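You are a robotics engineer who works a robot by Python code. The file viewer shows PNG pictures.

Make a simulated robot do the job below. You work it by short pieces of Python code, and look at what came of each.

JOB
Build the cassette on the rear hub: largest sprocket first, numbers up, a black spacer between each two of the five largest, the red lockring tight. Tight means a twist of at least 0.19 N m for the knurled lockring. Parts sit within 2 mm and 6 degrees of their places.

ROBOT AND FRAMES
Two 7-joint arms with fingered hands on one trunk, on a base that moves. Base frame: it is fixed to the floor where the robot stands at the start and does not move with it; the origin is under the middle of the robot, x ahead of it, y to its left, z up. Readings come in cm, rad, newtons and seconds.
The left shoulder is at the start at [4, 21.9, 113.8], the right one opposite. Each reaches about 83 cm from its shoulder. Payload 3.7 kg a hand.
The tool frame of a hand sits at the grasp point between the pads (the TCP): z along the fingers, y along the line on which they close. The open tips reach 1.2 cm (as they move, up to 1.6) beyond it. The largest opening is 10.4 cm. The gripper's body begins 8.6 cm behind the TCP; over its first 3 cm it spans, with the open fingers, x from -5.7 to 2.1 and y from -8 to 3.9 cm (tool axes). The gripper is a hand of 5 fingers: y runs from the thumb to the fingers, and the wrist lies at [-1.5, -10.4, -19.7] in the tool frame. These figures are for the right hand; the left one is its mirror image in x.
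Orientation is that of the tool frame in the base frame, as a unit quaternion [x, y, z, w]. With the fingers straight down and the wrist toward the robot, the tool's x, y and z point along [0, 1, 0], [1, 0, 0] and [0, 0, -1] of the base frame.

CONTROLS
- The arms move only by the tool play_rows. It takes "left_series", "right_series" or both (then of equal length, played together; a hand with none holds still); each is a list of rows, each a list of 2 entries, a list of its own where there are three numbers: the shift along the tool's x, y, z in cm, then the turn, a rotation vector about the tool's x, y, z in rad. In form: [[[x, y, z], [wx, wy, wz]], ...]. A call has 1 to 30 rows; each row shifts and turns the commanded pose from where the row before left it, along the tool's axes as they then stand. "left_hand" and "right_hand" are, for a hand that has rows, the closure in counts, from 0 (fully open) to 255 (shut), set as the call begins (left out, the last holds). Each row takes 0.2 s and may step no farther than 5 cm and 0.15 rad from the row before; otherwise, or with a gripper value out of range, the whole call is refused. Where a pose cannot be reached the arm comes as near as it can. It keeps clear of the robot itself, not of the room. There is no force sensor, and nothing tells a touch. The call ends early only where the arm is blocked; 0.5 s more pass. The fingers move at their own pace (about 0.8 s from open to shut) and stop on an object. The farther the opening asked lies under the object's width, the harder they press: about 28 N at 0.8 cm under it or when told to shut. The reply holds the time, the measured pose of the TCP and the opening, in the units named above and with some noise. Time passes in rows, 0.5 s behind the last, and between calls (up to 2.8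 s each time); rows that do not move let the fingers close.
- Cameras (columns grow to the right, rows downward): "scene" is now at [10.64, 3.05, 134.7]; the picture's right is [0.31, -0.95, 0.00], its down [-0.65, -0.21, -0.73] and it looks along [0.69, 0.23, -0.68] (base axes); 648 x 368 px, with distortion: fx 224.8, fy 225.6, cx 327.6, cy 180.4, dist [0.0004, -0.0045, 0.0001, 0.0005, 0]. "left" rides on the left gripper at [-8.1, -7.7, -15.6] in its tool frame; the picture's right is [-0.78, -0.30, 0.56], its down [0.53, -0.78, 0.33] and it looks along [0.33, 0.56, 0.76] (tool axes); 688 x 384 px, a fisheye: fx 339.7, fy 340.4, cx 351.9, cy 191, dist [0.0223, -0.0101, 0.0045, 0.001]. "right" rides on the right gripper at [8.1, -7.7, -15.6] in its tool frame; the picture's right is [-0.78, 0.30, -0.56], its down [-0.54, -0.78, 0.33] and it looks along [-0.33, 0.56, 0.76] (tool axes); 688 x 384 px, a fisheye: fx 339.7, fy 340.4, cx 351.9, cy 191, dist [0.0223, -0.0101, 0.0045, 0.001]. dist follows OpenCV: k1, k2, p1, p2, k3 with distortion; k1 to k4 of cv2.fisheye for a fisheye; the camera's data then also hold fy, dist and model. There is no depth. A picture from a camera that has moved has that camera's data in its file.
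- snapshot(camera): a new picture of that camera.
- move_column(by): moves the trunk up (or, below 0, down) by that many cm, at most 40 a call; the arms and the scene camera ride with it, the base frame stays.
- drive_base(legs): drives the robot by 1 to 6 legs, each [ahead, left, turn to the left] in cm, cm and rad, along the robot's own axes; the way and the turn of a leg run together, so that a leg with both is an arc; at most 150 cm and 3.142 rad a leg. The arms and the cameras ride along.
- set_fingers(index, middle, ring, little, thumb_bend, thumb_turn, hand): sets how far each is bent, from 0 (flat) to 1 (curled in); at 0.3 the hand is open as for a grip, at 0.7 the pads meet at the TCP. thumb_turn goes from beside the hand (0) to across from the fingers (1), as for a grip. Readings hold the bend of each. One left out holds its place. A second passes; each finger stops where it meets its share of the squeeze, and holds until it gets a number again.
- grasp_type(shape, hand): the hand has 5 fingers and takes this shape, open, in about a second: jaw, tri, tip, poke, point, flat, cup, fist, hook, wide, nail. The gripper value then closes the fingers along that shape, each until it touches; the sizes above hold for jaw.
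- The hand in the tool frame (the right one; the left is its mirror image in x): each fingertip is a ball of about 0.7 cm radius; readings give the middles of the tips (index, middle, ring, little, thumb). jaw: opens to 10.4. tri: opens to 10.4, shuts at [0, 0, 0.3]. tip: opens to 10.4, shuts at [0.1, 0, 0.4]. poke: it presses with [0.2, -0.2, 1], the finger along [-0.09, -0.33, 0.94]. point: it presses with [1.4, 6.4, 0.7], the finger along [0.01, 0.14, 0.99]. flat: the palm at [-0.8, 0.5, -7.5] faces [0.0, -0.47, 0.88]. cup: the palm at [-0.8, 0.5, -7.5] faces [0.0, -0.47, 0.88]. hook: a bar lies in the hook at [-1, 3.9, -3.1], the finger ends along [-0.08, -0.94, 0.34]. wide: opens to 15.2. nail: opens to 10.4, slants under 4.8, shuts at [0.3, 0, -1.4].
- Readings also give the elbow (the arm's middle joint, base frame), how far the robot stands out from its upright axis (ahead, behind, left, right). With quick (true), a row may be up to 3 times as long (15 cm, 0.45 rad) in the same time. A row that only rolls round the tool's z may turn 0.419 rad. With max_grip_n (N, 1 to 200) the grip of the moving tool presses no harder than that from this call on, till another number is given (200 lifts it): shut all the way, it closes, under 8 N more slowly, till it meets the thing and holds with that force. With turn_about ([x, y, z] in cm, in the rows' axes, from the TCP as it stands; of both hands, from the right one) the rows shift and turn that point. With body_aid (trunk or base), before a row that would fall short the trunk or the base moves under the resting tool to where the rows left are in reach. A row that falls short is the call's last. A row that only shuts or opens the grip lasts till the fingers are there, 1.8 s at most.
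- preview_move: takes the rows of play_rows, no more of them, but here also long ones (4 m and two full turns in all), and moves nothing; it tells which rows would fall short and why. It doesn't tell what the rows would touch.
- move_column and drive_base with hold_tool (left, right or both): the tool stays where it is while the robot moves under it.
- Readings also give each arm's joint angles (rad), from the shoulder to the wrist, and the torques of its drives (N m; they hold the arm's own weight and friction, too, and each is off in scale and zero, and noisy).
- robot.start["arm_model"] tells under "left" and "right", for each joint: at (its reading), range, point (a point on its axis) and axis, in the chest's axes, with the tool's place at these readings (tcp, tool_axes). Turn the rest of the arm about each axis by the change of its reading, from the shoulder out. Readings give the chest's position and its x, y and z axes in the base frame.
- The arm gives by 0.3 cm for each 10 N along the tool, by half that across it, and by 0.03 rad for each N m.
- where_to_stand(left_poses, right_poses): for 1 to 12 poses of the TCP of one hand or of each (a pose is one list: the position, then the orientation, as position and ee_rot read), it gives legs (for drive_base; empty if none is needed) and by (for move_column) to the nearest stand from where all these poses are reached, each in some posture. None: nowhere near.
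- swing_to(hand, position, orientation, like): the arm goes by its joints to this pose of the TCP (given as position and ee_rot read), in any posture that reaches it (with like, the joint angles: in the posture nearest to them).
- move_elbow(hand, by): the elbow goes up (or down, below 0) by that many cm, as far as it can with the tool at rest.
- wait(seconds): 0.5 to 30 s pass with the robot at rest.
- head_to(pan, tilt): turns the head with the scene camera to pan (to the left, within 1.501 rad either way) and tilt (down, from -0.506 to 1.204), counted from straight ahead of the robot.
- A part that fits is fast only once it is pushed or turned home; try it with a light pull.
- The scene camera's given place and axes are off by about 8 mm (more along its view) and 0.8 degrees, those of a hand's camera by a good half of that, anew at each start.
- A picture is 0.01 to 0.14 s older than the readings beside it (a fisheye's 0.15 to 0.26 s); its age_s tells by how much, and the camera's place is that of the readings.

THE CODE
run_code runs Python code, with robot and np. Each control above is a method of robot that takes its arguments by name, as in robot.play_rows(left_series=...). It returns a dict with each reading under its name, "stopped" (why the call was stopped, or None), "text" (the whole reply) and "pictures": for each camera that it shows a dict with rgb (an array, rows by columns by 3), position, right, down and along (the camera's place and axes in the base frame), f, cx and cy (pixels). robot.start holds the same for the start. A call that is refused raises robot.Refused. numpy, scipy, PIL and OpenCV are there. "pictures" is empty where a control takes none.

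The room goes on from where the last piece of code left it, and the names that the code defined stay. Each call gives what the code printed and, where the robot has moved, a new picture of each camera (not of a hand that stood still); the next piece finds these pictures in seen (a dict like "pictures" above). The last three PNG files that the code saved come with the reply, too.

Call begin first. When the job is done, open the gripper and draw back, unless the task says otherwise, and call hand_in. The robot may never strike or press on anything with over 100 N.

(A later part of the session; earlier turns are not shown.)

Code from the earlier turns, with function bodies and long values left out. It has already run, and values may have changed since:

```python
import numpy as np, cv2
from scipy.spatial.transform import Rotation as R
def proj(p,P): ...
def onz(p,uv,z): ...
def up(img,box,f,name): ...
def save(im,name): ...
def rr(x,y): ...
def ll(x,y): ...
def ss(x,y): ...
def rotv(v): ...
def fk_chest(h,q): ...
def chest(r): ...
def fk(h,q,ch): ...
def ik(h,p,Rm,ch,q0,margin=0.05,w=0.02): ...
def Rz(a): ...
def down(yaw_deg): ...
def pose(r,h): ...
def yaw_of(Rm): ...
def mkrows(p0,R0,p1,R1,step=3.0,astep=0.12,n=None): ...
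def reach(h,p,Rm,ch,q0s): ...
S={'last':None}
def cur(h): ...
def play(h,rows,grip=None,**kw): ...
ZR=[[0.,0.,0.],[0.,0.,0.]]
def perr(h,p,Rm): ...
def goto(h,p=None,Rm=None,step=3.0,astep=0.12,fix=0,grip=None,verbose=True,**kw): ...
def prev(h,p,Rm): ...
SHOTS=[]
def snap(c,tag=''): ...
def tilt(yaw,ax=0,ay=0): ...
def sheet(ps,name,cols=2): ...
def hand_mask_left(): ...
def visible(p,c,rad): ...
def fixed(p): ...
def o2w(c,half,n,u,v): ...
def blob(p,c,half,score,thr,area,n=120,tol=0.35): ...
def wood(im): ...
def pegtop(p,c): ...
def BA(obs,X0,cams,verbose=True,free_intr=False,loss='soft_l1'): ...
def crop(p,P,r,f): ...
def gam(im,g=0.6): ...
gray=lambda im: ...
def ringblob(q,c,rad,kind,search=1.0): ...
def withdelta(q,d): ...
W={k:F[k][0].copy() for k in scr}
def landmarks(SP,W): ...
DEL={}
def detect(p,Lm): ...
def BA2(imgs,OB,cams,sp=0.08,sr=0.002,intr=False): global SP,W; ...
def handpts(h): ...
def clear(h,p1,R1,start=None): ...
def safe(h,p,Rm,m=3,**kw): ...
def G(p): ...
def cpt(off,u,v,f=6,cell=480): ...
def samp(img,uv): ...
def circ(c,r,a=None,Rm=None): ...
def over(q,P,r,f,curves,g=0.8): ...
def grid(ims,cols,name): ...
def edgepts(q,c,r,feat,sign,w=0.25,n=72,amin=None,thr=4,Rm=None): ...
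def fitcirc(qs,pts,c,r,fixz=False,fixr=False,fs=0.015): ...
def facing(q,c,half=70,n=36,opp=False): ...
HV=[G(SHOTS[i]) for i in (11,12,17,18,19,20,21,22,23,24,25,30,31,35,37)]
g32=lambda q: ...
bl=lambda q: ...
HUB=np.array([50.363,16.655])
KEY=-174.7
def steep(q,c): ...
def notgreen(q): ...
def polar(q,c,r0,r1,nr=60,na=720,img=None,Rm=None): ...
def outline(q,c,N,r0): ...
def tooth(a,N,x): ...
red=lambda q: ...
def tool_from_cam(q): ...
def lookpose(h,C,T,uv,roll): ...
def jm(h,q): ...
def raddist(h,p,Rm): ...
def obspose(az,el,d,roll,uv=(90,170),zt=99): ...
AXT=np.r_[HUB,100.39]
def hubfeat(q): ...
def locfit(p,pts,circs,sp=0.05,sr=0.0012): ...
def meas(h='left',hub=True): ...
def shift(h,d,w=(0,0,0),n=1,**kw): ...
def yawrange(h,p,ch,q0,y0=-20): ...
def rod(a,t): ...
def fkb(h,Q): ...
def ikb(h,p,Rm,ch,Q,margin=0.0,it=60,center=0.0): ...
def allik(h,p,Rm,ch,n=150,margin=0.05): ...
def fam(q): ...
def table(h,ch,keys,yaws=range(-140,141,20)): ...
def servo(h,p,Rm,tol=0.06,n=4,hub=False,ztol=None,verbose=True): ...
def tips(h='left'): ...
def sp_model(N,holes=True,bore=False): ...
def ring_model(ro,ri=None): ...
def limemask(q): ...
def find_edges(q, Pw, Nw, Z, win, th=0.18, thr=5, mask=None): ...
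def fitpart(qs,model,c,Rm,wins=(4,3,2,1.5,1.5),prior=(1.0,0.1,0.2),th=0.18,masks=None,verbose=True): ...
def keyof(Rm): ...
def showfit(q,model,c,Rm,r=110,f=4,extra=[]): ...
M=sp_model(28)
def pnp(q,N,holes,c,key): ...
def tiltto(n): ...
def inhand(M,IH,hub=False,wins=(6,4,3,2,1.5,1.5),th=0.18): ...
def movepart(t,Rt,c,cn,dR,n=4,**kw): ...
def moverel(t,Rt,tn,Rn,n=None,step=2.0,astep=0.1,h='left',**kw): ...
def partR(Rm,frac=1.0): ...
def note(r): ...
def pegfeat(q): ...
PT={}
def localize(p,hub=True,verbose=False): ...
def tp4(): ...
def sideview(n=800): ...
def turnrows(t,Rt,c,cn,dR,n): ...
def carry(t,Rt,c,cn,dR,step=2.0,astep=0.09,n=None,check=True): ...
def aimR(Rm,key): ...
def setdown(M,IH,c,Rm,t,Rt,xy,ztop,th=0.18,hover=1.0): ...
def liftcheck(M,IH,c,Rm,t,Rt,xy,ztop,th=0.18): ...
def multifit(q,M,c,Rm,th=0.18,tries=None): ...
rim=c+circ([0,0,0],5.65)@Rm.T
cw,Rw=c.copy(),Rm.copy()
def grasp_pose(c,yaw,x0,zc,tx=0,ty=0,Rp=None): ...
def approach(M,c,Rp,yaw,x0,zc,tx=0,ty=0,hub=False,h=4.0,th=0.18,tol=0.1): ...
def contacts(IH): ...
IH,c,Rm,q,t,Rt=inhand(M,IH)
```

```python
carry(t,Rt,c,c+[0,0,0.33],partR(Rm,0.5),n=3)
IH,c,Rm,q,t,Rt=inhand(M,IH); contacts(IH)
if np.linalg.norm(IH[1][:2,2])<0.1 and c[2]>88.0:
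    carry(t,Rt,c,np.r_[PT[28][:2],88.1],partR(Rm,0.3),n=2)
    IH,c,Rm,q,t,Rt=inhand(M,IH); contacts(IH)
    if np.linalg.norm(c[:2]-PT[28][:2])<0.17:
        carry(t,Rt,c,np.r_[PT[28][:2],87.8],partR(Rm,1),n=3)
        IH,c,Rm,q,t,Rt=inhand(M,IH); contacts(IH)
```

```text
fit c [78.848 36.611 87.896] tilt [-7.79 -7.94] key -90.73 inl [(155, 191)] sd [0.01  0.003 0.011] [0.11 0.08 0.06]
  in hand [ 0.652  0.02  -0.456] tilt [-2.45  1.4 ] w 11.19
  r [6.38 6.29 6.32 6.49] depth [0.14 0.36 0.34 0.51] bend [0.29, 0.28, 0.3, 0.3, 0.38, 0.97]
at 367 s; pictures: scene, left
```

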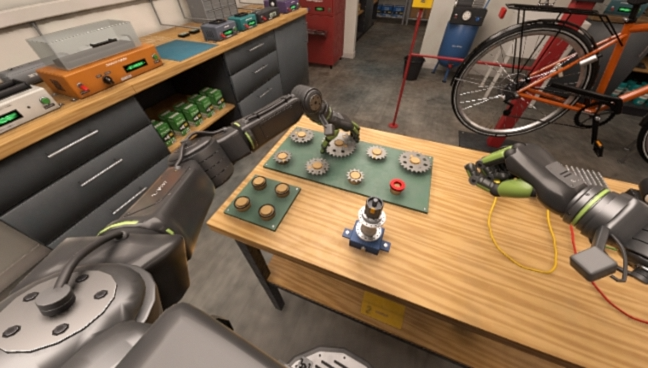

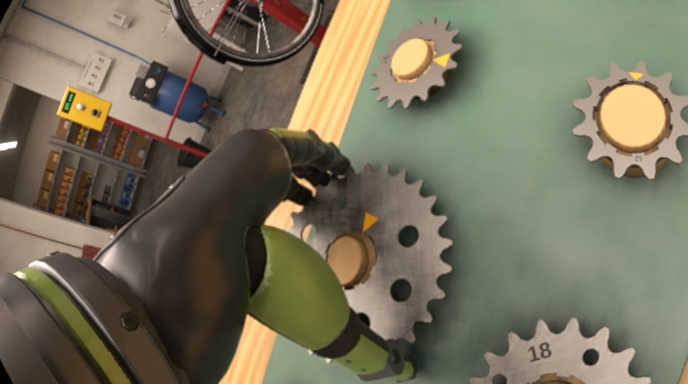

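```python
carry(t,Rt,c,np.r_[c[:2],88.12],partR(Rm,0.3),n=1)
IH,c,Rm,q,t,Rt=inhand(M,IH); contacts(IH)
for i in range(3):
    if np.linalg.norm(c[:2]-PT[28][:2])<0.15: break
    carry(t,Rt,c,np.r_[PT[28][:2],88.05],partR(Rm,0.3),n=2)
    IH,c,Rm,q,t,Rt=inhand(M,IH); contacts(IH)
if np.linalg.norm(c[:2]-PT[28][:2])<0.19:
    carry(t,Rt,c,np.r_[PT[28][:2],87.68],partR(Rm,1),n=3)
    IH,c,Rm,q,t,Rt=inhand(M,IH); contacts(IH)
```

```text
fit c [78.944 36.721 87.912] tilt [-8.15 -3.21] key -91.98 inl [(152, 191)] sd [0.009 0.003 0.012] [0.13 0.1  0.06]
  in hand [ 0.725 -0.059 -0.15 ] tilt [-2.31 -2.39] w 10.76
  r [6.37 6.17 6.33 5.99] depth [ 0.25  0.32  0.38 -0.24] bend [0.3, 0.29, 0.31, 0.3, 0.38, 0.98]
fit c [78.791 36.983 87.901] tilt [-11.86   4.58] key -91.68 inl [(152, 178)] sd [0.007 0.003 0.012] [0.17 0.11 0.06]
  in hand [ 0.621 -0.443  0.033] tilt [ -0.68 -11.32] w 9.98
  r [6.28 6.24 6.33 5.24] depth [ 1.15  1.26  1.22 -1.01] bend [0.33, 0.31, 0.33, 0.3, 0.38, 0.98]
fit c [78.758 37.055 87.843] tilt [-14.53   6.22] key -92.28 inl [(160, 184)] sd [0.005 0.003 0.01 ] [0.16 0.13 0.06]
  in hand [ 0.523 -0.944  0.161] tilt [ -2.33 -17.94] w 9.59
  r [6.12 6.55 6.64 4.52] depth [ 1.65  2.04  2.03 -1.69] bend [0.36, 0.31, 0.33, 0.3, 0.38, 0.98]
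fit c [78.759 37.038 87.81 ] tilt [-14.01   6.4 ] key -92.29 inl [(185, 202)] sd [0.004 0.003 0.009] [0.17 0.15 0.06]
  in hand [ 0.418 -1.365  0.521] tilt [ -3.25 -22.05] w 9.59
  r [6.48 6.9  6.99 3.85] depth [ 1.92  2.38  2.37 -2.2 ] bend [0.36, 0.31, 0.33, 0.3, 0.38, 0.98]
at 371 s; pictures: scene, left
```

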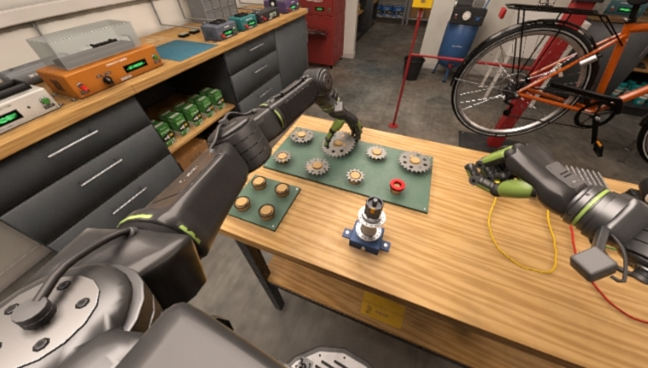

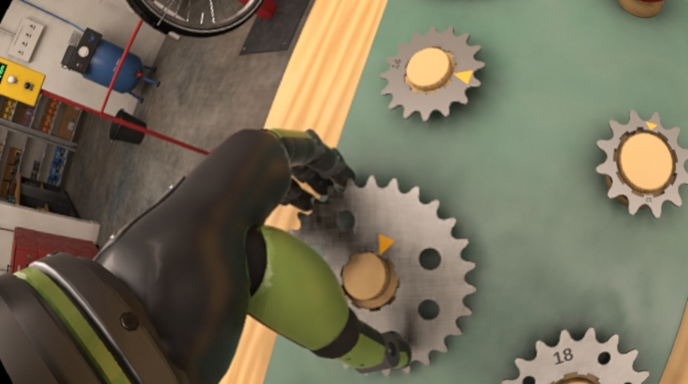

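```python
cw,Rw=c.copy(),Rm.copy()
r=play('left',[ZR]*2,30); print(tp4())
shift('left',(0,0,5),n=4)
play('left',[ZR]*2,40); print(tp4())
goto('left',cw+[-1,0,6.5],down(20),verbose=False)
(t,Rt),_,q=meas('left',False); c,Rm=multifit(q,M,cw,Rw)
print('downhill az',np.degrees(np.arctan2(Rm[1,2],Rm[0,2])))
IH,c,Rm,q,t,Rt=approach(M,c,Rm,55,0.65,-0.8,1.8,0); print(t+tips()@Rt.T)
```

```text
[[-0.59, 7.2, -0.74], [1.13, 7.42, -0.64], [2.77, 7.46, -0.87], [0.03, -7.5, -0.74]]
[[-0.65, 7.1, -0.56], [1.09, 7.14, -0.3], [2.83, 7.21, -0.68], [0.0, -7.13, -0.52]]
fit c [78.75  37.05  87.862] tilt [-14.44   6.19] key -92.34 inl [(214, 277)] sd [0.004 0.008 0.017] [0.15 0.12 0.05]
downhill az 156.78445162846316
approach 2 part [78.775 37.061 87.766] -92.2 in hand [ 0.622  0.075 -0.831] [0.  1.9]
[[83.77  42.117 88.487]
 [82.502 43.104 87.77 ]
 [81.075 44.167 87.67 ]
 [79.132 44.884 89.266]
 [75.328 30.716 86.894]]
at 382 s; pictures: scene, left
```

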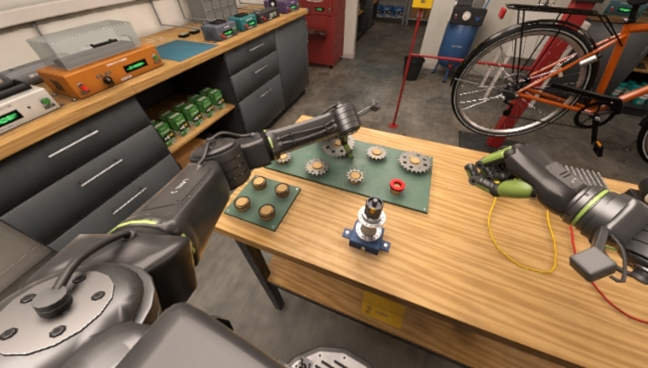

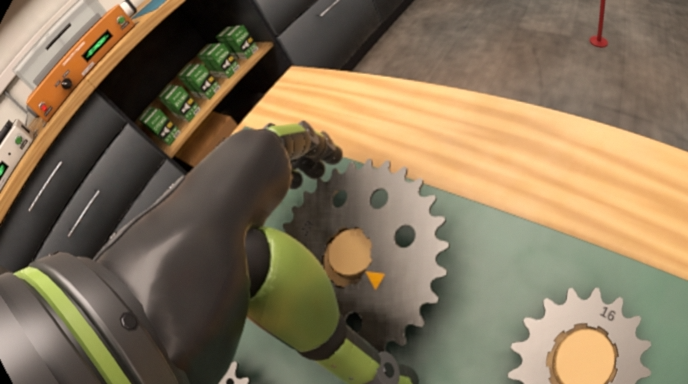

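```python
IH,c,Rm,q,t,Rt=approach(M,c,Rm,66,0.65,-0.8,1.5,0,h=1.5); print(t+tips()@Rt.T)
r=play('left',[ZR]*2,59,max_grip_n=6); print(tp4(),r['left_width'])
IH,c,Rm,q,t,Rt=inhand(M,IH); contacts(IH); print(t+tips()@Rt.T)
```

```text
approach 1 part [78.772 37.082 87.85 ] -92.2 in hand [ 0.656 -0.038 -0.802] [0.1 2.1]
[[82.794 43.116 88.226]
 [81.347 43.807 87.501]
 [79.742 44.574 87.392]
 [77.73  44.993 89.01 ]
 [76.647 30.257 87.422]]
[[-0.64, 6.56, -0.18], [1.12, 6.6, 0.05], [2.74, 6.54, -0.29], [-0.06, -6.71, -0.22]] 11.51
fit c [78.783 37.114 87.797] tilt [-14.83   8.29] key -91.75 inl [(125, 161)] sd [0.006 0.012 0.025] [0.14 0.22 0.07]
  in hand [ 0.644  0.001 -0.736] tilt [1.29 3.61] w 11.51
  r [6.7  6.65 6.88 6.7 ] depth [ 0.08  0.27 -0.1   0.86] bend [0.27, 0.26, 0.26, 0.23, 0.14, 0.97]
[[82.648 42.595 87.835]
 [81.176 43.297 87.134]
 [79.637 43.898 87.015]
 [77.534 44.437 88.619]
 [76.891 30.638 87.266]]
at 388 s; pictures: scene, left
```

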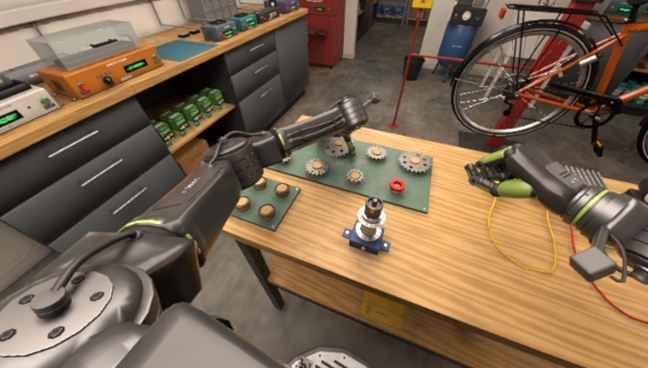

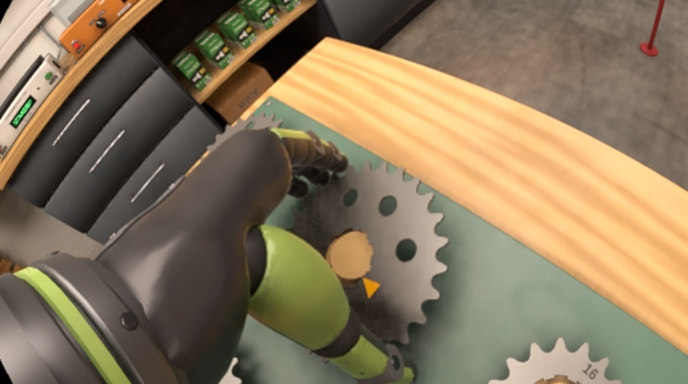

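```python
save(showfit(q,M,c,Rm,extra=[circ(PT[28],1.41)]),'a.png')
for i in range(2):
    qq=localize(snap('left'),False); fitpart([qq],M,c,Rm,wins=(3,2,1.5,1.5))
```

```text
fit c [78.789 37.117 87.773] tilt [-15.02   8.15] key -91.71 inl [(123, 163)] sd [0.007 0.013 0.027] [0.15 0.24 0.07]
fit c [78.791 37.11  87.792] tilt [-14.98   8.32] key -91.76 inl [(124, 158)] sd [0.006 0.012 0.025] [0.14 0.24 0.07]
at 388 s; pictures: a.png
```

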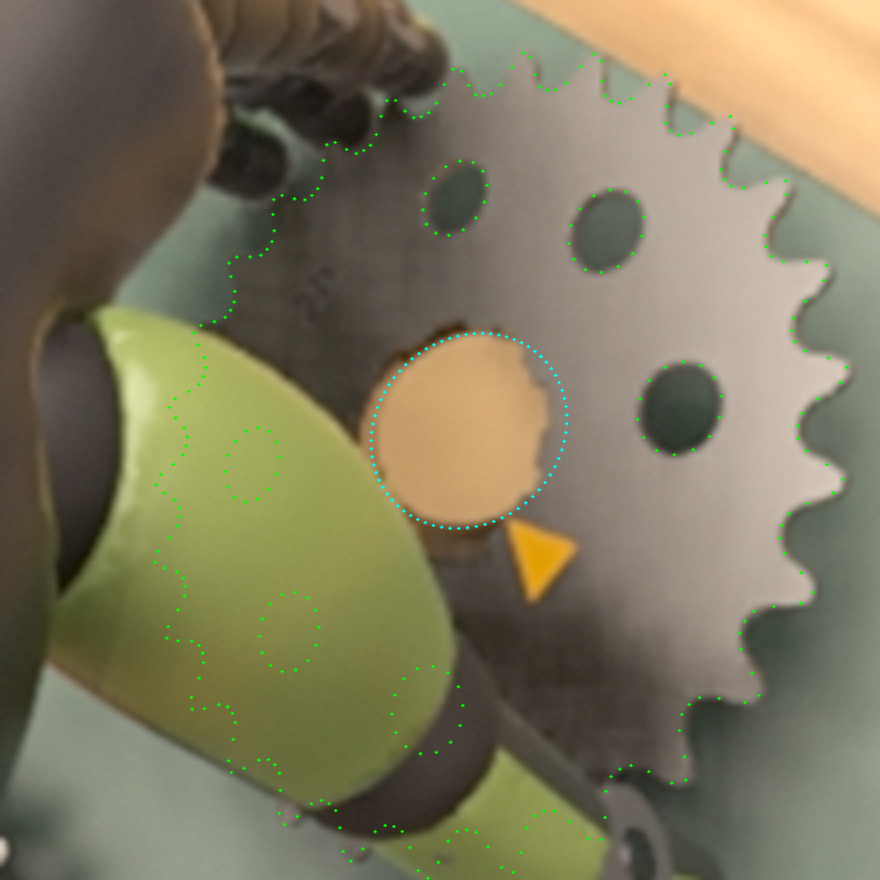

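```python
play('left',[ZR]*2,46)
piv=t+Rt@tips()[4]
dR=rotv(Rt[:,0]*0.017)@rotv(Rt[:,1]*0.05)
print('middle dz',(dR@(t+Rt@tips()[1]-piv)-(t+Rt@tips()[1]-piv))[2],'index dz',(dR@(t+Rt@tips()[0]-piv)-(t+Rt@tips()[0]-piv))[2])
carry(t,Rt,piv,piv,dR,n=2)
(t,Rt),_,q=meas('left',False); c,Rm=fitpart([q],M,c,Rm); IH=(Rt.T@(c-t),Rt.T@Rm); print(IH[0],np.degrees(IH[1][:2,2])); contacts(IH); print(t+tips()@Rt.T)
```

```text
middle dz -0.184568156650628 index dz -0.26340545995032816
fit c [78.803 37.038 87.848] tilt [-14.85   8.36] key -91.63 inl [(125, 156)] sd [0.005 0.011 0.021] [0.12 0.22 0.07]
[ 0.669 -0.067 -0.774] [4.056 2.871]
  r [7.11 7.12 7.38 6.99] depth [ 0.02  0.1  -0.39  0.66] bend [0.25, 0.24, 0.23, 0.16, 0.0, 1.0]
[[82.757 42.952 87.904]
 [81.382 43.657 87.34 ]
 [79.772 44.342 87.311]
 [77.771 44.847 88.861]
 [76.639 30.361 87.501]]
at 389 s; pictures: scene, left
```

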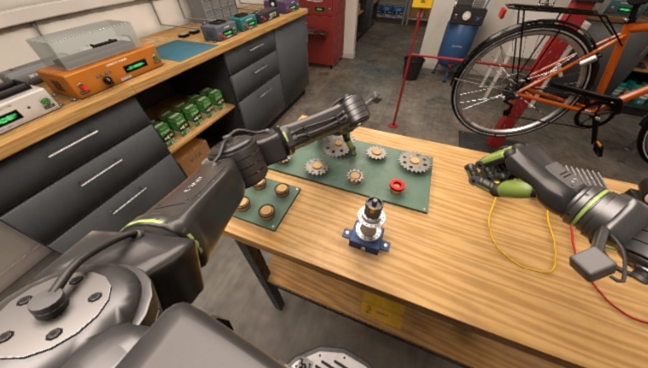

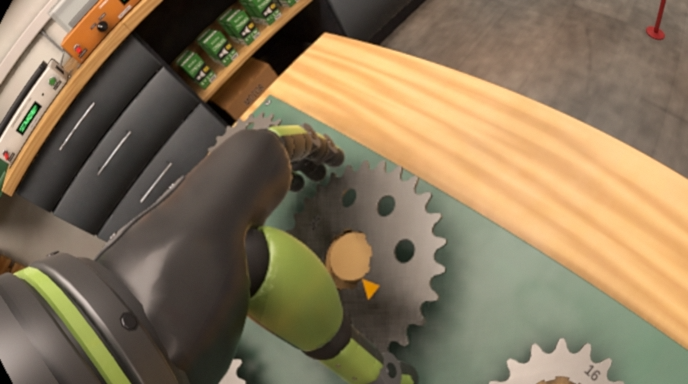

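```python
piv=t+Rt@tips()[4]
carry(t,Rt,piv,piv,rotv(Rt[:,0]*0.02)@rotv(Rt[:,1]*0.035),n=2)
(t,Rt),_,q=meas('left',False); c,Rm=fitpart([q],M,c,Rm); IH=(Rt.T@(c-t),Rt.T@Rm); contacts(IH)
r=play('left',[ZR]*2,63,max_grip_n=6); print(tp4(),r['left_width'])
IH,c,Rm,q,t,Rt=inhand(M,IH); contacts(IH); print(t+tips()@Rt.T)
```

```text
fit c [78.866 36.978 87.889] tilt [-14.46   8.7 ] key -91.7 inl [(120, 155)] sd [0.005 0.01  0.019] [0.12 0.23 0.07]
  r [7.12 7.13 7.4  6.99] depth [ 0.36  0.39 -0.15  0.7 ] bend [0.25, 0.24, 0.23, 0.16, 0.0, 1.0]
[[-0.56, 6.39, 0.01], [1.05, 6.24, 0.1], [2.85, 6.04, -0.04], [0.01, -6.32, 0.0]] 11.54
fit c [78.842 37.102 87.682] tilt [-14.65   8.87] key -91.52 inl [(123, 162)] sd [0.004 0.011 0.021] [0.11 0.19 0.06]
  in hand [ 0.695  0.096 -0.817] tilt [6.14 1.92] w 11.54
  r [6.43 6.19 6.36 6.41] depth [0.66 0.58 0.25 1.01] bend [0.28, 0.28, 0.29, 0.3, 0.2, 0.97]
[[82.655 42.295 87.08 ]
 [81.165 42.787 86.683]
 [79.443 43.328 86.474]
 [77.688 43.839 88.128]
 [77.007 30.895 87.045]]
at 391 s; pictures: scene, left
```

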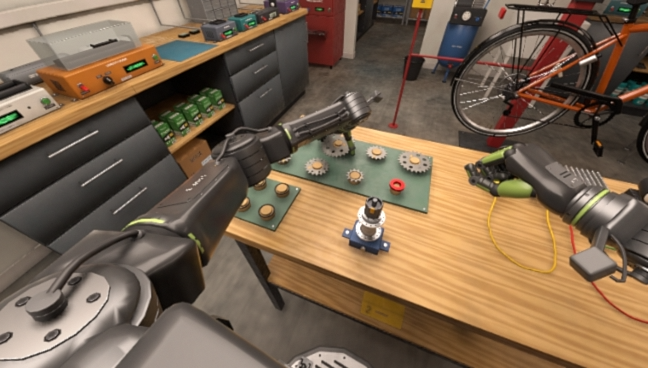

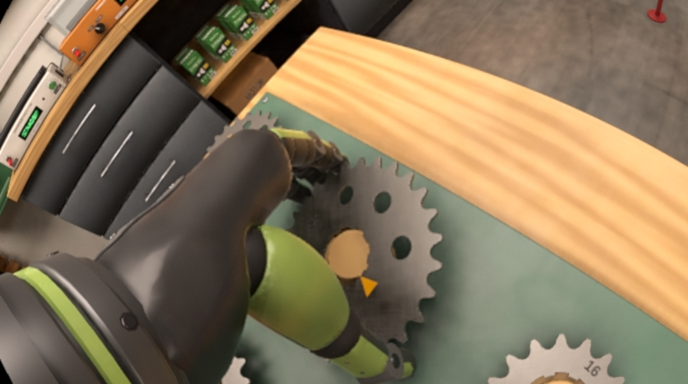

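```python
r=note(robot.set_fingers(index=0.5,middle=0.5,ring=0.5,hand='left')); print(tp4())
IH,c,Rm,q,t,Rt=inhand(M,IH); contacts(IH)
IH0=IH
def steady(IH,IH0,dz=0.15,da=2.0):
    d=np.linalg.norm(IH[0]-IH0[0]); a=np.degrees(np.linalg.norm(R.from_matrix(IH[1]@IH0[1].T).as_rotvec()))
    ok=d<dz and a<da; print('  drift',round(d,3),round(a,2),'OK' if ok else 'UNSTEADY'); return ok
carry(t,Rt,c,c+[0,0,0.3],partR(Rm,0.25),n=2)
IH,c,Rm,q,t,Rt=inhand(M,IH); contacts(IH); steady(IH,IH0)
```

```text
[[-0.62, 6.52, -0.01], [1.18, 6.16, 0.14], [2.74, 6.01, 0.01], [-0.05, -6.39, -0.06]]
fit c [78.8   37.097 87.835] tilt [-14.85   8.82] key -91.41 inl [(122, 165)] sd [0.004 0.01  0.017] [0.1  0.16 0.06]
  in hand [ 0.697  0.011 -0.827] tilt [6.36 2.13] w 11.4
  r [6.65 6.21 6.38 6.4 ] depth [0.63 0.59 0.29 0.99] bend [0.27, 0.29, 0.3, 0.3, 0.15, 0.97]
fit c [78.941 37.042 87.996] tilt [-10.38   6.39] key -90.42 inl [(143, 168)] sd [0.003 0.009 0.013] [0.09 0.11 0.05]
  in hand [ 0.671  0.025 -0.773] tilt [5.3 2. ] w 11.41
  r [6.63 6.19 6.37 6.47] depth [0.56 0.56 0.29 0.9 ] bend [0.27, 0.29, 0.3, 0.3, 0.15, 0.97]
  drift 0.062 1.11 OK
at 393 s; pictures: scene, left
```

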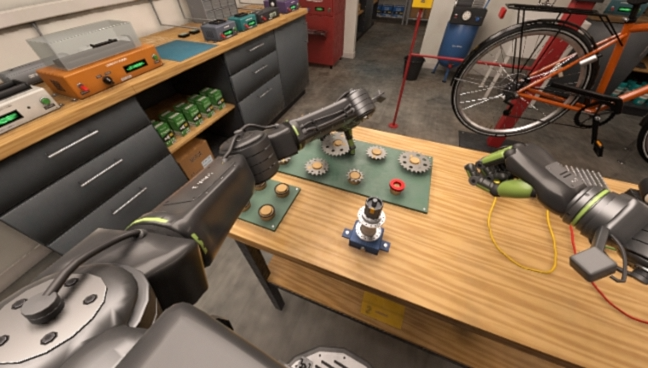

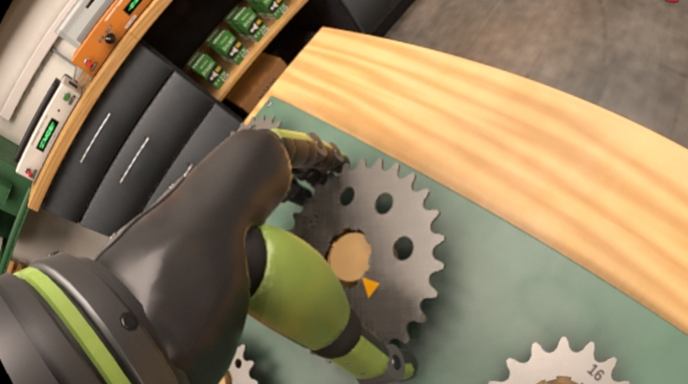

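```python
IH0=IH
for frac,z in ((0.5,88.2),(1.0,88.35)):
    carry(t,Rt,c,np.r_[PT[28][:2],z],partR(Rm,frac),n=3)
    IH,c,Rm,q,t,Rt=inhand(M,IH); contacts(IH)
    if not steady(IH,IH0): break
else:
    IH0=IH; note(robot.wait(seconds=3)); IH,c,Rm,q,t,Rt=inhand(M,IH); contacts(IH); steady(IH,IH0)
```

```text
fit c [79.085 37.07  88.185] tilt [-2.7  2.2] key -89.95 inl [(154, 175)] sd [0.003 0.01  0.017] [0.1  0.12 0.05]
  in hand [ 0.657  0.05  -0.76 ] tilt [2.93 2.11] w 11.42
  r [6.63 6.16 6.34 6.49] depth [0.58 0.56 0.35 0.87] bend [0.26, 0.28, 0.29, 0.3, 0.18, 0.97]
  drift 0.032 2.38 UNSTEADY
at 395 s; pictures: scene, left
```

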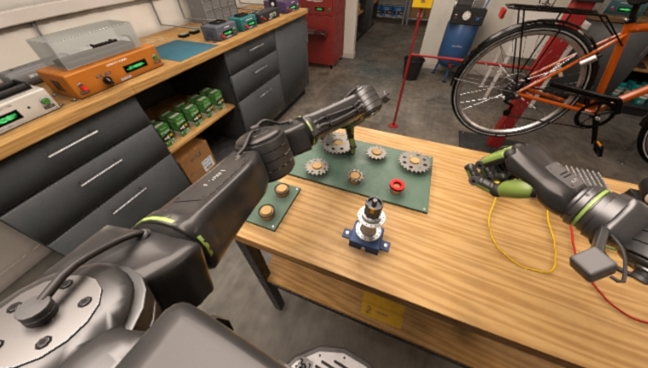

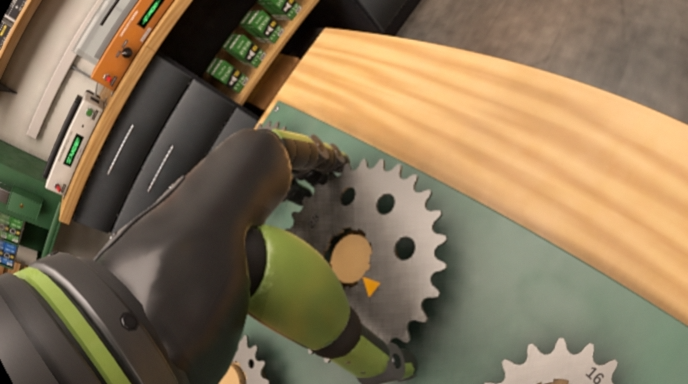

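```python
IH0=IH
carry(t,Rt,c,np.r_[PT[28][:2],88.4],partR(Rm,1),n=2)
IH,c,Rm,q,t,Rt=inhand(M,IH); contacts(IH); ok=steady(IH,IH0)
for i in range(2):
    if not ok: break
    IH0=IH; note(robot.wait(seconds=3)); IH,c,Rm,q,t,Rt=inhand(M,IH); contacts(IH); ok=steady(IH,IH0,0.05,0.7)
```

```text
fit c [79.218 36.841 88.474] tilt [0.2  0.16] key -89.79 inl [(146, 174)] sd [0.004 0.01  0.014] [0.09 0.11 0.05]
  in hand [ 0.654  0.054 -0.762] tilt [2.68 2.2 ] w 11.42
  r [6.63 6.16 6.34 6.5 ] depth [0.56 0.55 0.35 0.88] bend [0.26, 0.28, 0.29, 0.3, 0.18, 0.97]
  drift 0.005 0.27 OK
fit c [79.184 36.865 88.451] tilt [0.37 0.07] key -89.81 inl [(148, 175)] sd [0.004 0.01  0.013] [0.09 0.11 0.05]
  in hand [ 0.652  0.051 -0.767] tilt [2.65 2.22] w 11.42
  r [6.63 6.16 6.35 6.49] depth [0.56 0.55 0.36 0.88] bend [0.26, 0.28, 0.29, 0.3, 0.18, 0.97]
  drift 0.006 0.04 OK
fit c [79.184 36.863 88.454] tilt [0.38 0.07] key -89.81 inl [(152, 173)] sd [0.004 0.01  0.013] [0.09 0.1  0.05]
  in hand [ 0.651  0.05  -0.77 ] tilt [2.64 2.23] w 11.42
  r [6.63 6.17 6.35 6.49] depth [0.57 0.56 0.36 0.89] bend [0.26, 0.28, 0.29, 0.3, 0.18, 0.97]
  drift 0.004 0.01 OK
at 402 s; pictures: scene, left
```

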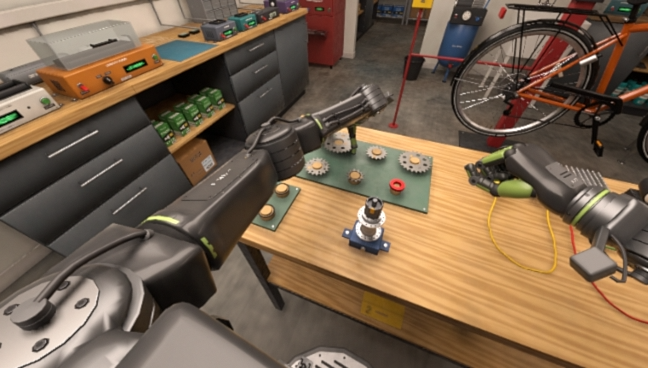

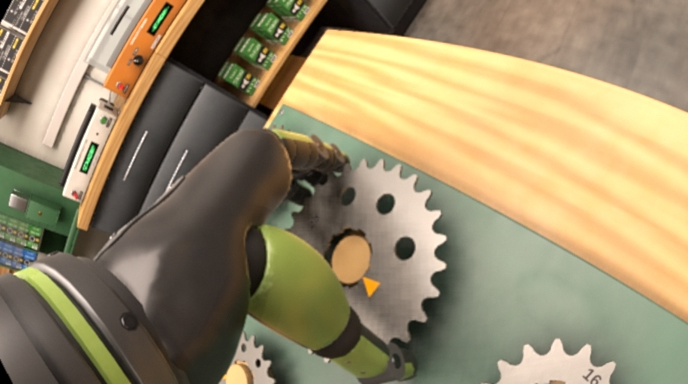

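```python
def turnrows(t,Rt,c,cn,dR,n):
    rv=R.from_matrix(dR).as_rotvec(); rows=[]; p0,R0=t,Rt
    w=np.minimum(np.minimum(np.arange(1,n+1),np.arange(n,0,-1)),3).astype(float) if n>=8 else np.ones(n); fr=np.cumsum(w)/w.sum()
    for f in fr:
        D=rotv(rv*f); p1=c+(np.array(cn)-c)*f+D@(t-c); R1=D@Rt
        rows+=mkrows(p0,R0,p1,R1,n=1); p0,R0=p1,R1
    return rows
IH0=IH
carry(t,Rt,c,c+[0,0,1.5],aimR(Rm,KEY),astep=0.075)
IH,c,Rm,q,t,Rt=inhand(M,IH); ok=steady(IH,IH0)
if ok:
    carry(t,Rt,c,[66,28,103.5],aimR(Rm,KEY),step=1.1)
    IH,c,Rm,q,t,Rt=inhand(M,IH); ok=steady(IH,IH0); print(S['last']['left_elbow'])
if ok:
    carry(t,Rt,c,np.r_[HUB,102.5],aimR(Rm,KEY),step=1.1)
    IH,c,Rm,q,t,Rt=inhand(M,IH); ok=steady(IH,IH0); print(S['last']['left_elbow'],S['last']['left_joint angles'])
    qo=localize(snap('right'),False,True)
    save(np.hstack([showfit(q,M,c,Rm,extra=[circ(np.r_[HUB,99.42],1.455)]),showfit(qo,M,c,Rm,extra=[circ(np.r_[HUB,99.42],1.455),circ(np.r_[HUB,95.08],2.84)])]),'a.png')
```

```text
fit c [79.244 36.971 89.905] tilt [-0.37 -0.18] key -174.89 inl [(135, 174)] sd [0.012 0.004 0.018] [0.13 0.12 0.05]
  in hand [ 0.665  0.074 -0.699] tilt [2.27 2.2 ] w 11.42
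  drift 0.077 0.37 OK
fit c [ 66.05   27.698 103.42 ] tilt [-0.12 -0.9 ] key -174.67 inl [(80, 178)] sd [0.011 0.005 0.016] [0.13 0.11 0.05]
  in hand [ 0.641  0.056 -0.701] tilt [1.3  2.22] w 11.41
  drift 0.07 1.35 OK
[38.04, 52.95, 112.1]
fit c [ 50.219  16.584 102.508] tilt [-0.22 -0.61] key -174.38 inl [(99, 176)] sd [0.011 0.005 0.016] [0.14 0.11 0.06]
  in hand [ 0.612  0.025 -0.738] tilt [0.91 2.17] w 11.39
  drift 0.057 1.77 OK
[41.65, 48.35, 112.59] [1.492, 0.677, -1.175, 2.377, 1.101, -1.695, 1.234]
loc right 2 [] [-0.01   0.06   0.028] [ 1.07  -0.388  1.218]
at 415 s; pictures: scene, left, a.png
```

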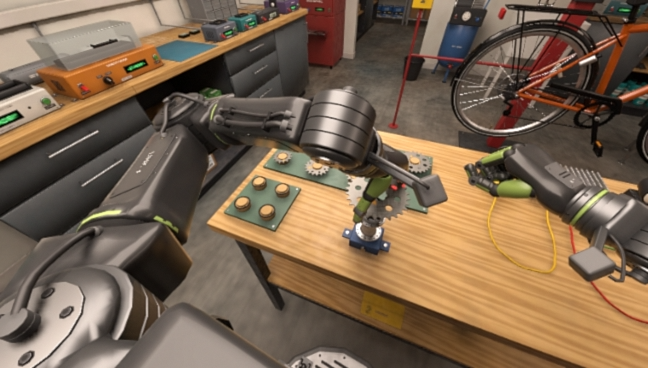

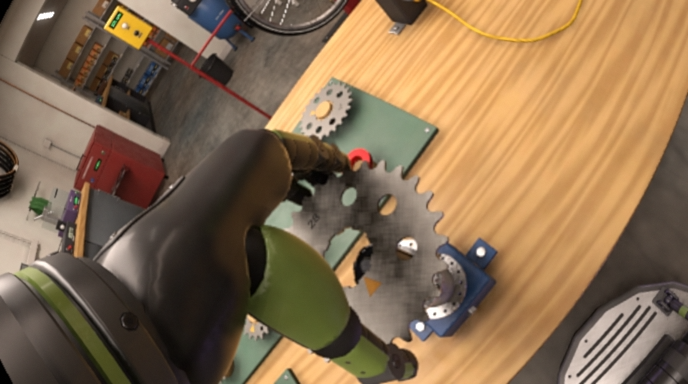

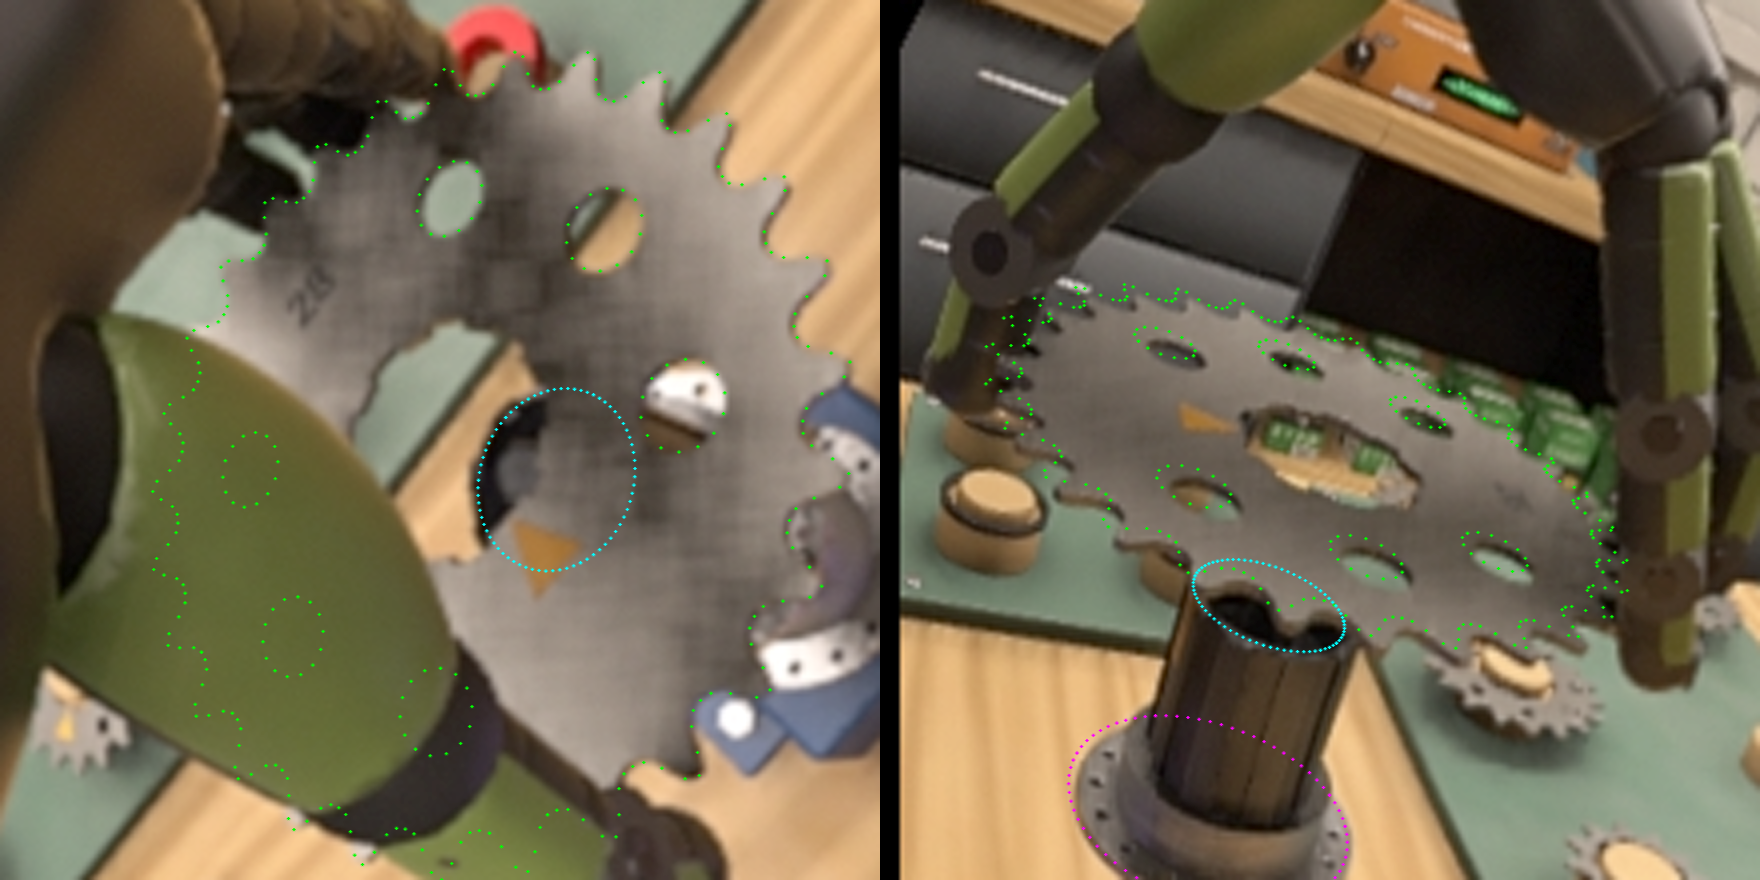

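```python
from scipy.optimize import minimize
def darkmap(q):
    g=q['rgb'].astype(np.float32).mean(2); return cv2.GaussianBlur(g,(0,0),2.2)-cv2.GaussianBlur(g,(0,0),0.7)
DM=[darkmap(q_) for q_ in HV]
def holes(x,n=16): return circ([x[0],x[1],x[2]],x[3],x[4]+np.arange(n)*2*np.pi/n)
def score(x):
    P=holes(x); s=0
    for q_,d in zip(HV,DM):
        v=q_['position'][:2]-HUB; v/=np.linalg.norm(v); ok=((P[:,:2]-HUB)@v>0.3)
        s+=np.clip(samp(d,proj(q_,P[ok])),-5,25).sum()
    return -s
res=[]
for zr in (np.arange(94.6,95.7,0.15),np.arange(88.6,91.2,0.15)):
    best=min(((score([*HUB,z,r,ph]),z,r,ph) for z in zr for r in np.arange(2.2,2.65,0.08) for ph in np.arange(0,0.39,0.04)))
    o=minimize(score,[*HUB,*best[1:]],method='Nelder-Mead',options=dict(initial_simplex=np.r_[[np.r_[HUB,best[1:]]],np.r_[HUB,best[1:]]+np.diag([.04,.04,.06,.04,.02])],xatol=1e-3,fatol=0.01)); print(best,o.x,o.fun); res.append(o.x)
FH=res
ref=[p for p in SHOTS if p['cam']=='right'][-3]; print(ref['id'],ref['position'],qo['position'])
qr=fixed(ref)
save(over(qr,[50.4,16.7,94],115,5,[holes(FH[0]),holes(FH[1]),circ(np.r_[HUB,99.42],1.455),circ(AXT,0.5),circ(W['b2'],0.43),circ(PT[12],1.4)]),'a.png')
```

```text
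(np.float32(-2082.3904), np.float64(95.05000000000001), np.float64(2.4400000000000004), np.float64(0.28)) [50.374 16.673 95.146  2.462  0.289] -2198.979736328125
(np.float32(-1798.5938), np.float64(89.95000000000005), np.float64(2.4400000000000004), np.float64(0.08)) [50.349 16.68  89.946  2.439  0.089] -1848.1226806640625
117 [ 43.68  -5.8  111.33] [ 44.579  -5.505 111.042]
at 415 s; pictures: a.png
```

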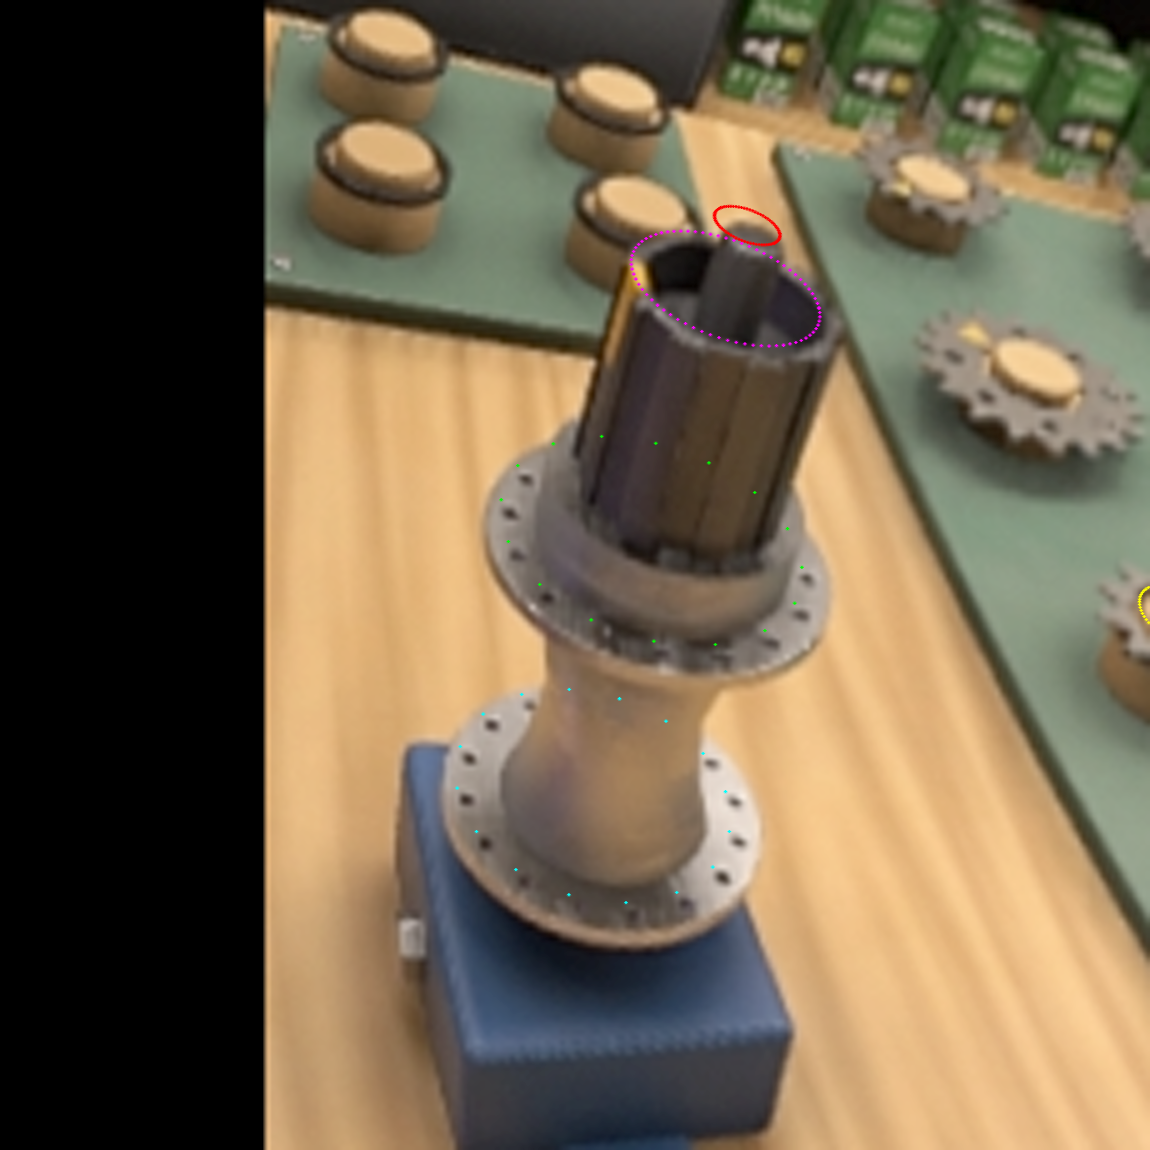

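```python
HUB=np.array([50.365,16.665])
FHP=[holes(np.r_[HUB,FH[0][2:]]),holes(np.r_[HUB,FH[1][2:]])]
def peak(d,u,win,thr):
    x,y=int(round(u[0])),int(round(u[1])); H,W_=d.shape; k=int(np.ceil(win))
    if x<k+2 or y<k+2 or x>W_-k-3 or y>H-k-3: return None
    s=d[y-k:y+k+1,x-k:x+k+1]; j,i=np.unravel_index(s.argmax(),s.shape); X_,Y_=x-k+i,y-k+j
    if d[Y_,X_]<thr: return None
    gx=(d[Y_,X_+1]-d[Y_,X_-1])/2; gy=(d[Y_+1,X_]-d[Y_-1,X_])/2
    Hs=np.array([[d[Y_,X_+1]-2*d[Y_,X_]+d[Y_,X_-1],(d[Y_+1,X_+1]+d[Y_-1,X_-1]-d[Y_+1,X_-1]-d[Y_-1,X_+1])/4],[0,d[Y_+1,X_]-2*d[Y_,X_]+d[Y_-1,X_]]]); Hs[1,0]=Hs[0,1]
    ev=np.linalg.eigvalsh(Hs)
    if ev[1]>=0 or ev[1]/ev[0]<0.25: return None
    o=-np.linalg.solve(Hs,[gx,gy]); p=np.array([X_,Y_])+o
    return p if np.abs(o).max()<0.9 and np.linalg.norm(p-u)<=win else None
COVER=[]  # discs (centre, radius) that hide things
def hidden(q,P,extra=()):
    for cc,rr in list(COVER)+list(extra):
        if cc[2]>P[2]+0.05:
            s=(cc[2]-P[2])/(q['position'][2]-P[2]); X_=P+(q['position']-P)*s
            if np.linalg.norm(X_[:2]-cc[:2])<rr+0.15: return True
    return False
HUBD=[(np.r_[HUB,z],r) for z,r in [(95.1,2.84),(96.2,2.1),(97,1.75),(98,1.75),(99.4,1.75),(90.6,1.7),(91.5,1.3),(92.5,1.2),(93.5,1.3),(94.5,1.6)]]
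def locfull(p,extra=(),rim=False,verbose=True,sp=0.12,sr=0.005,q0=None):
    q=withdelta(fixed(p),np.zeros(6) if q0 is None else q0); dm=darkmap(q); pf=pegfeat(q)
    ex=list(extra)+HUBD
    HP=np.array([P for F_ in FHP for P in F_ if not hidden(q,P,ex) and visible(q,P,0.2)]).reshape(-1,3)
    sh=np.zeros(2)
    if len(HP)>=5:
        u=proj(q,HP); g=np.arange(-4,4.1,0.5); sc_=[(np.clip(samp(dm,u+[a,b]),-5,15).mean()-0.03*(a*a+b*b),a,b) for a in g for b in g]; sh=np.array(max(sc_)[1:])
    g1=p['rgb'].astype(np.float32).min(2); bm=cv2.GaussianBlur(g1,(0,0),1.3)-cv2.GaussianBlur(g1,(0,0),4)
    for it in range(3):
        pts=[];ks=[]
        for P in HP:
            u=peak(dm,proj(q,P)[0]+sh,1.3 if it==0 else 0.9,6)
            if u is not None: pts.append((P,u))
        nh=len(pts)
        for k,P in W.items():
            if not visible(q,P,0.6) or hidden(q,P,ex+[(np.r_[HUB,89.7],2.9)]) or np.linalg.norm(P-q['position'])>62: continue
            d=P-q['position']; u=None
            if steep(q,P)>0.5:
                qq=q
                if it==0: qq=dict(q); qq['cx']=q['cx']+sh[0]; qq['cy']=q['cy']+sh[1]
                w=ringblob(qq,P,0.3 if k[0]=='w' else 0.43,'bright')
                if w is not None and np.linalg.norm(w-P)<(0.35 if it==0 else 0.15): u=proj(qq,w)[0]
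            elif k[0]=='w': u=peak(bm,proj(q,P)[0]+sh,2.0 if it==0 else 1.0,6)
            if u is not None: pts.append((P,u)); ks.append(k)
        circs=[]
        if it>0:
            for k,c in PT.items():
                if steep(q,c)>0.33 and visible(q,c,1.5) and np.linalg.norm(c-q['position'])<58 and not hidden(q,c,[(a,b+1.0) for a,b in ex+list(COVER)]):
                    e=edgepts(q,c,1.40,pf,-1,0.25,n=24,thr=25)
                    if len(e)>10: circs.append((c,1.40,e,0.12)); ks.append('p%s'%k)
            if rim:
                c=np.r_[HUB,99.42]; e=hubfeat(q); e=np.array([u for u in e if not hidden(q,onz(q,u,99.42)[0],extra)]).reshape(-1,2)
                if len(e)>5: circs.append((c,1.455,e,0.04)); ks.append('rim%d'%len(e))
        q,d=locfit(p,pts,circs,sp,sr); sh=np.zeros(2)
    if verbose:
        e=np.array([proj(q,P)[0]-u for P,u in pts]).reshape(-1,2)
        print('loc',p['cam'],'holes',nh,ks,'d',d[:3],(d[3:]*1000).round(1),'med',np.median(np.linalg.norm(e,axis=1)).round(2) if len(e) else None)
    DEL[p['id']]=d; return q
qr=locfull(ref,rim=True); qr2=locfull(ref,rim=False)
print(proj(qr,AXT),proj(qr2,AXT))
ex=[(c,5.9)]
qo=locfull(SHOTS[qo['id']],ex); ql=locfull(SHOTS[q['id']],ex,sp=0.06,sr=0.002)
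c1,R1=fitpart([ql],M,c,Rm); c2,R2=fitpart([qo],M,c,Rm); c3,R3=fitpart([ql,qo],M,c,Rm)
hubc=[circ(np.r_[HUB,99.42],1.455),FHP[0],FHP[1]]
save(np.hstack([showfit(ql,M,c3,R3,extra=hubc),showfit(qo,M,c3,R3,extra=hubc)]),'a.png')
save(over(qr,[50.4,16.7,97],60,8,hubc+[circ(AXT,0.5)]),'b.png')
```

```text
loc right holes 19 ['b2', 'p24', 'p18', 'p16', 'p12', 'ps4', 'rim39'] d [-0.098  0.141  0.151] [-1.4  1.5  0.7] med 0.16
loc right holes 19 ['b2', 'p24', 'p18', 'p16', 'p12', 'ps4'] d [-0.102  0.118  0.194] [-1.8  1.8  0.6] med 0.13
[[ 97.351 152.366]] [[ 97.244 152.586]]
loc right holes 19 ['b2', 'p24', 'p16', 'p12'] d [-0.16   0.063  0.166] [ 1.2  0.7 -0.1] med 0.15
loc left holes 7 ['w4', 'w5', 'b2', 'p24'] d [ 0.118 -0.079  0.087] [ 1.7 -2.2  1.9] med 0.21
fit c [ 50.301  16.571 102.5  ] tilt [-0.19 -0.68] key -174.37 inl [(98, 177)] sd [0.012 0.005 0.016] [0.14 0.11 0.06]
fit c [ 50.346  16.601 102.513] tilt [-0.26 -0.59] key -174.72 inl [(206, 245)] sd [0.007 0.023 0.008] [0.05 0.06 0.07]
fit c [ 50.334  16.583 102.512] tilt [-0.19 -0.65] key -174.62 inl [(78, 160), (167, 243)] sd [0.004 0.004 0.003] [0.04 0.05 0.04]
at 415 s; pictures: a.png, b.png
```

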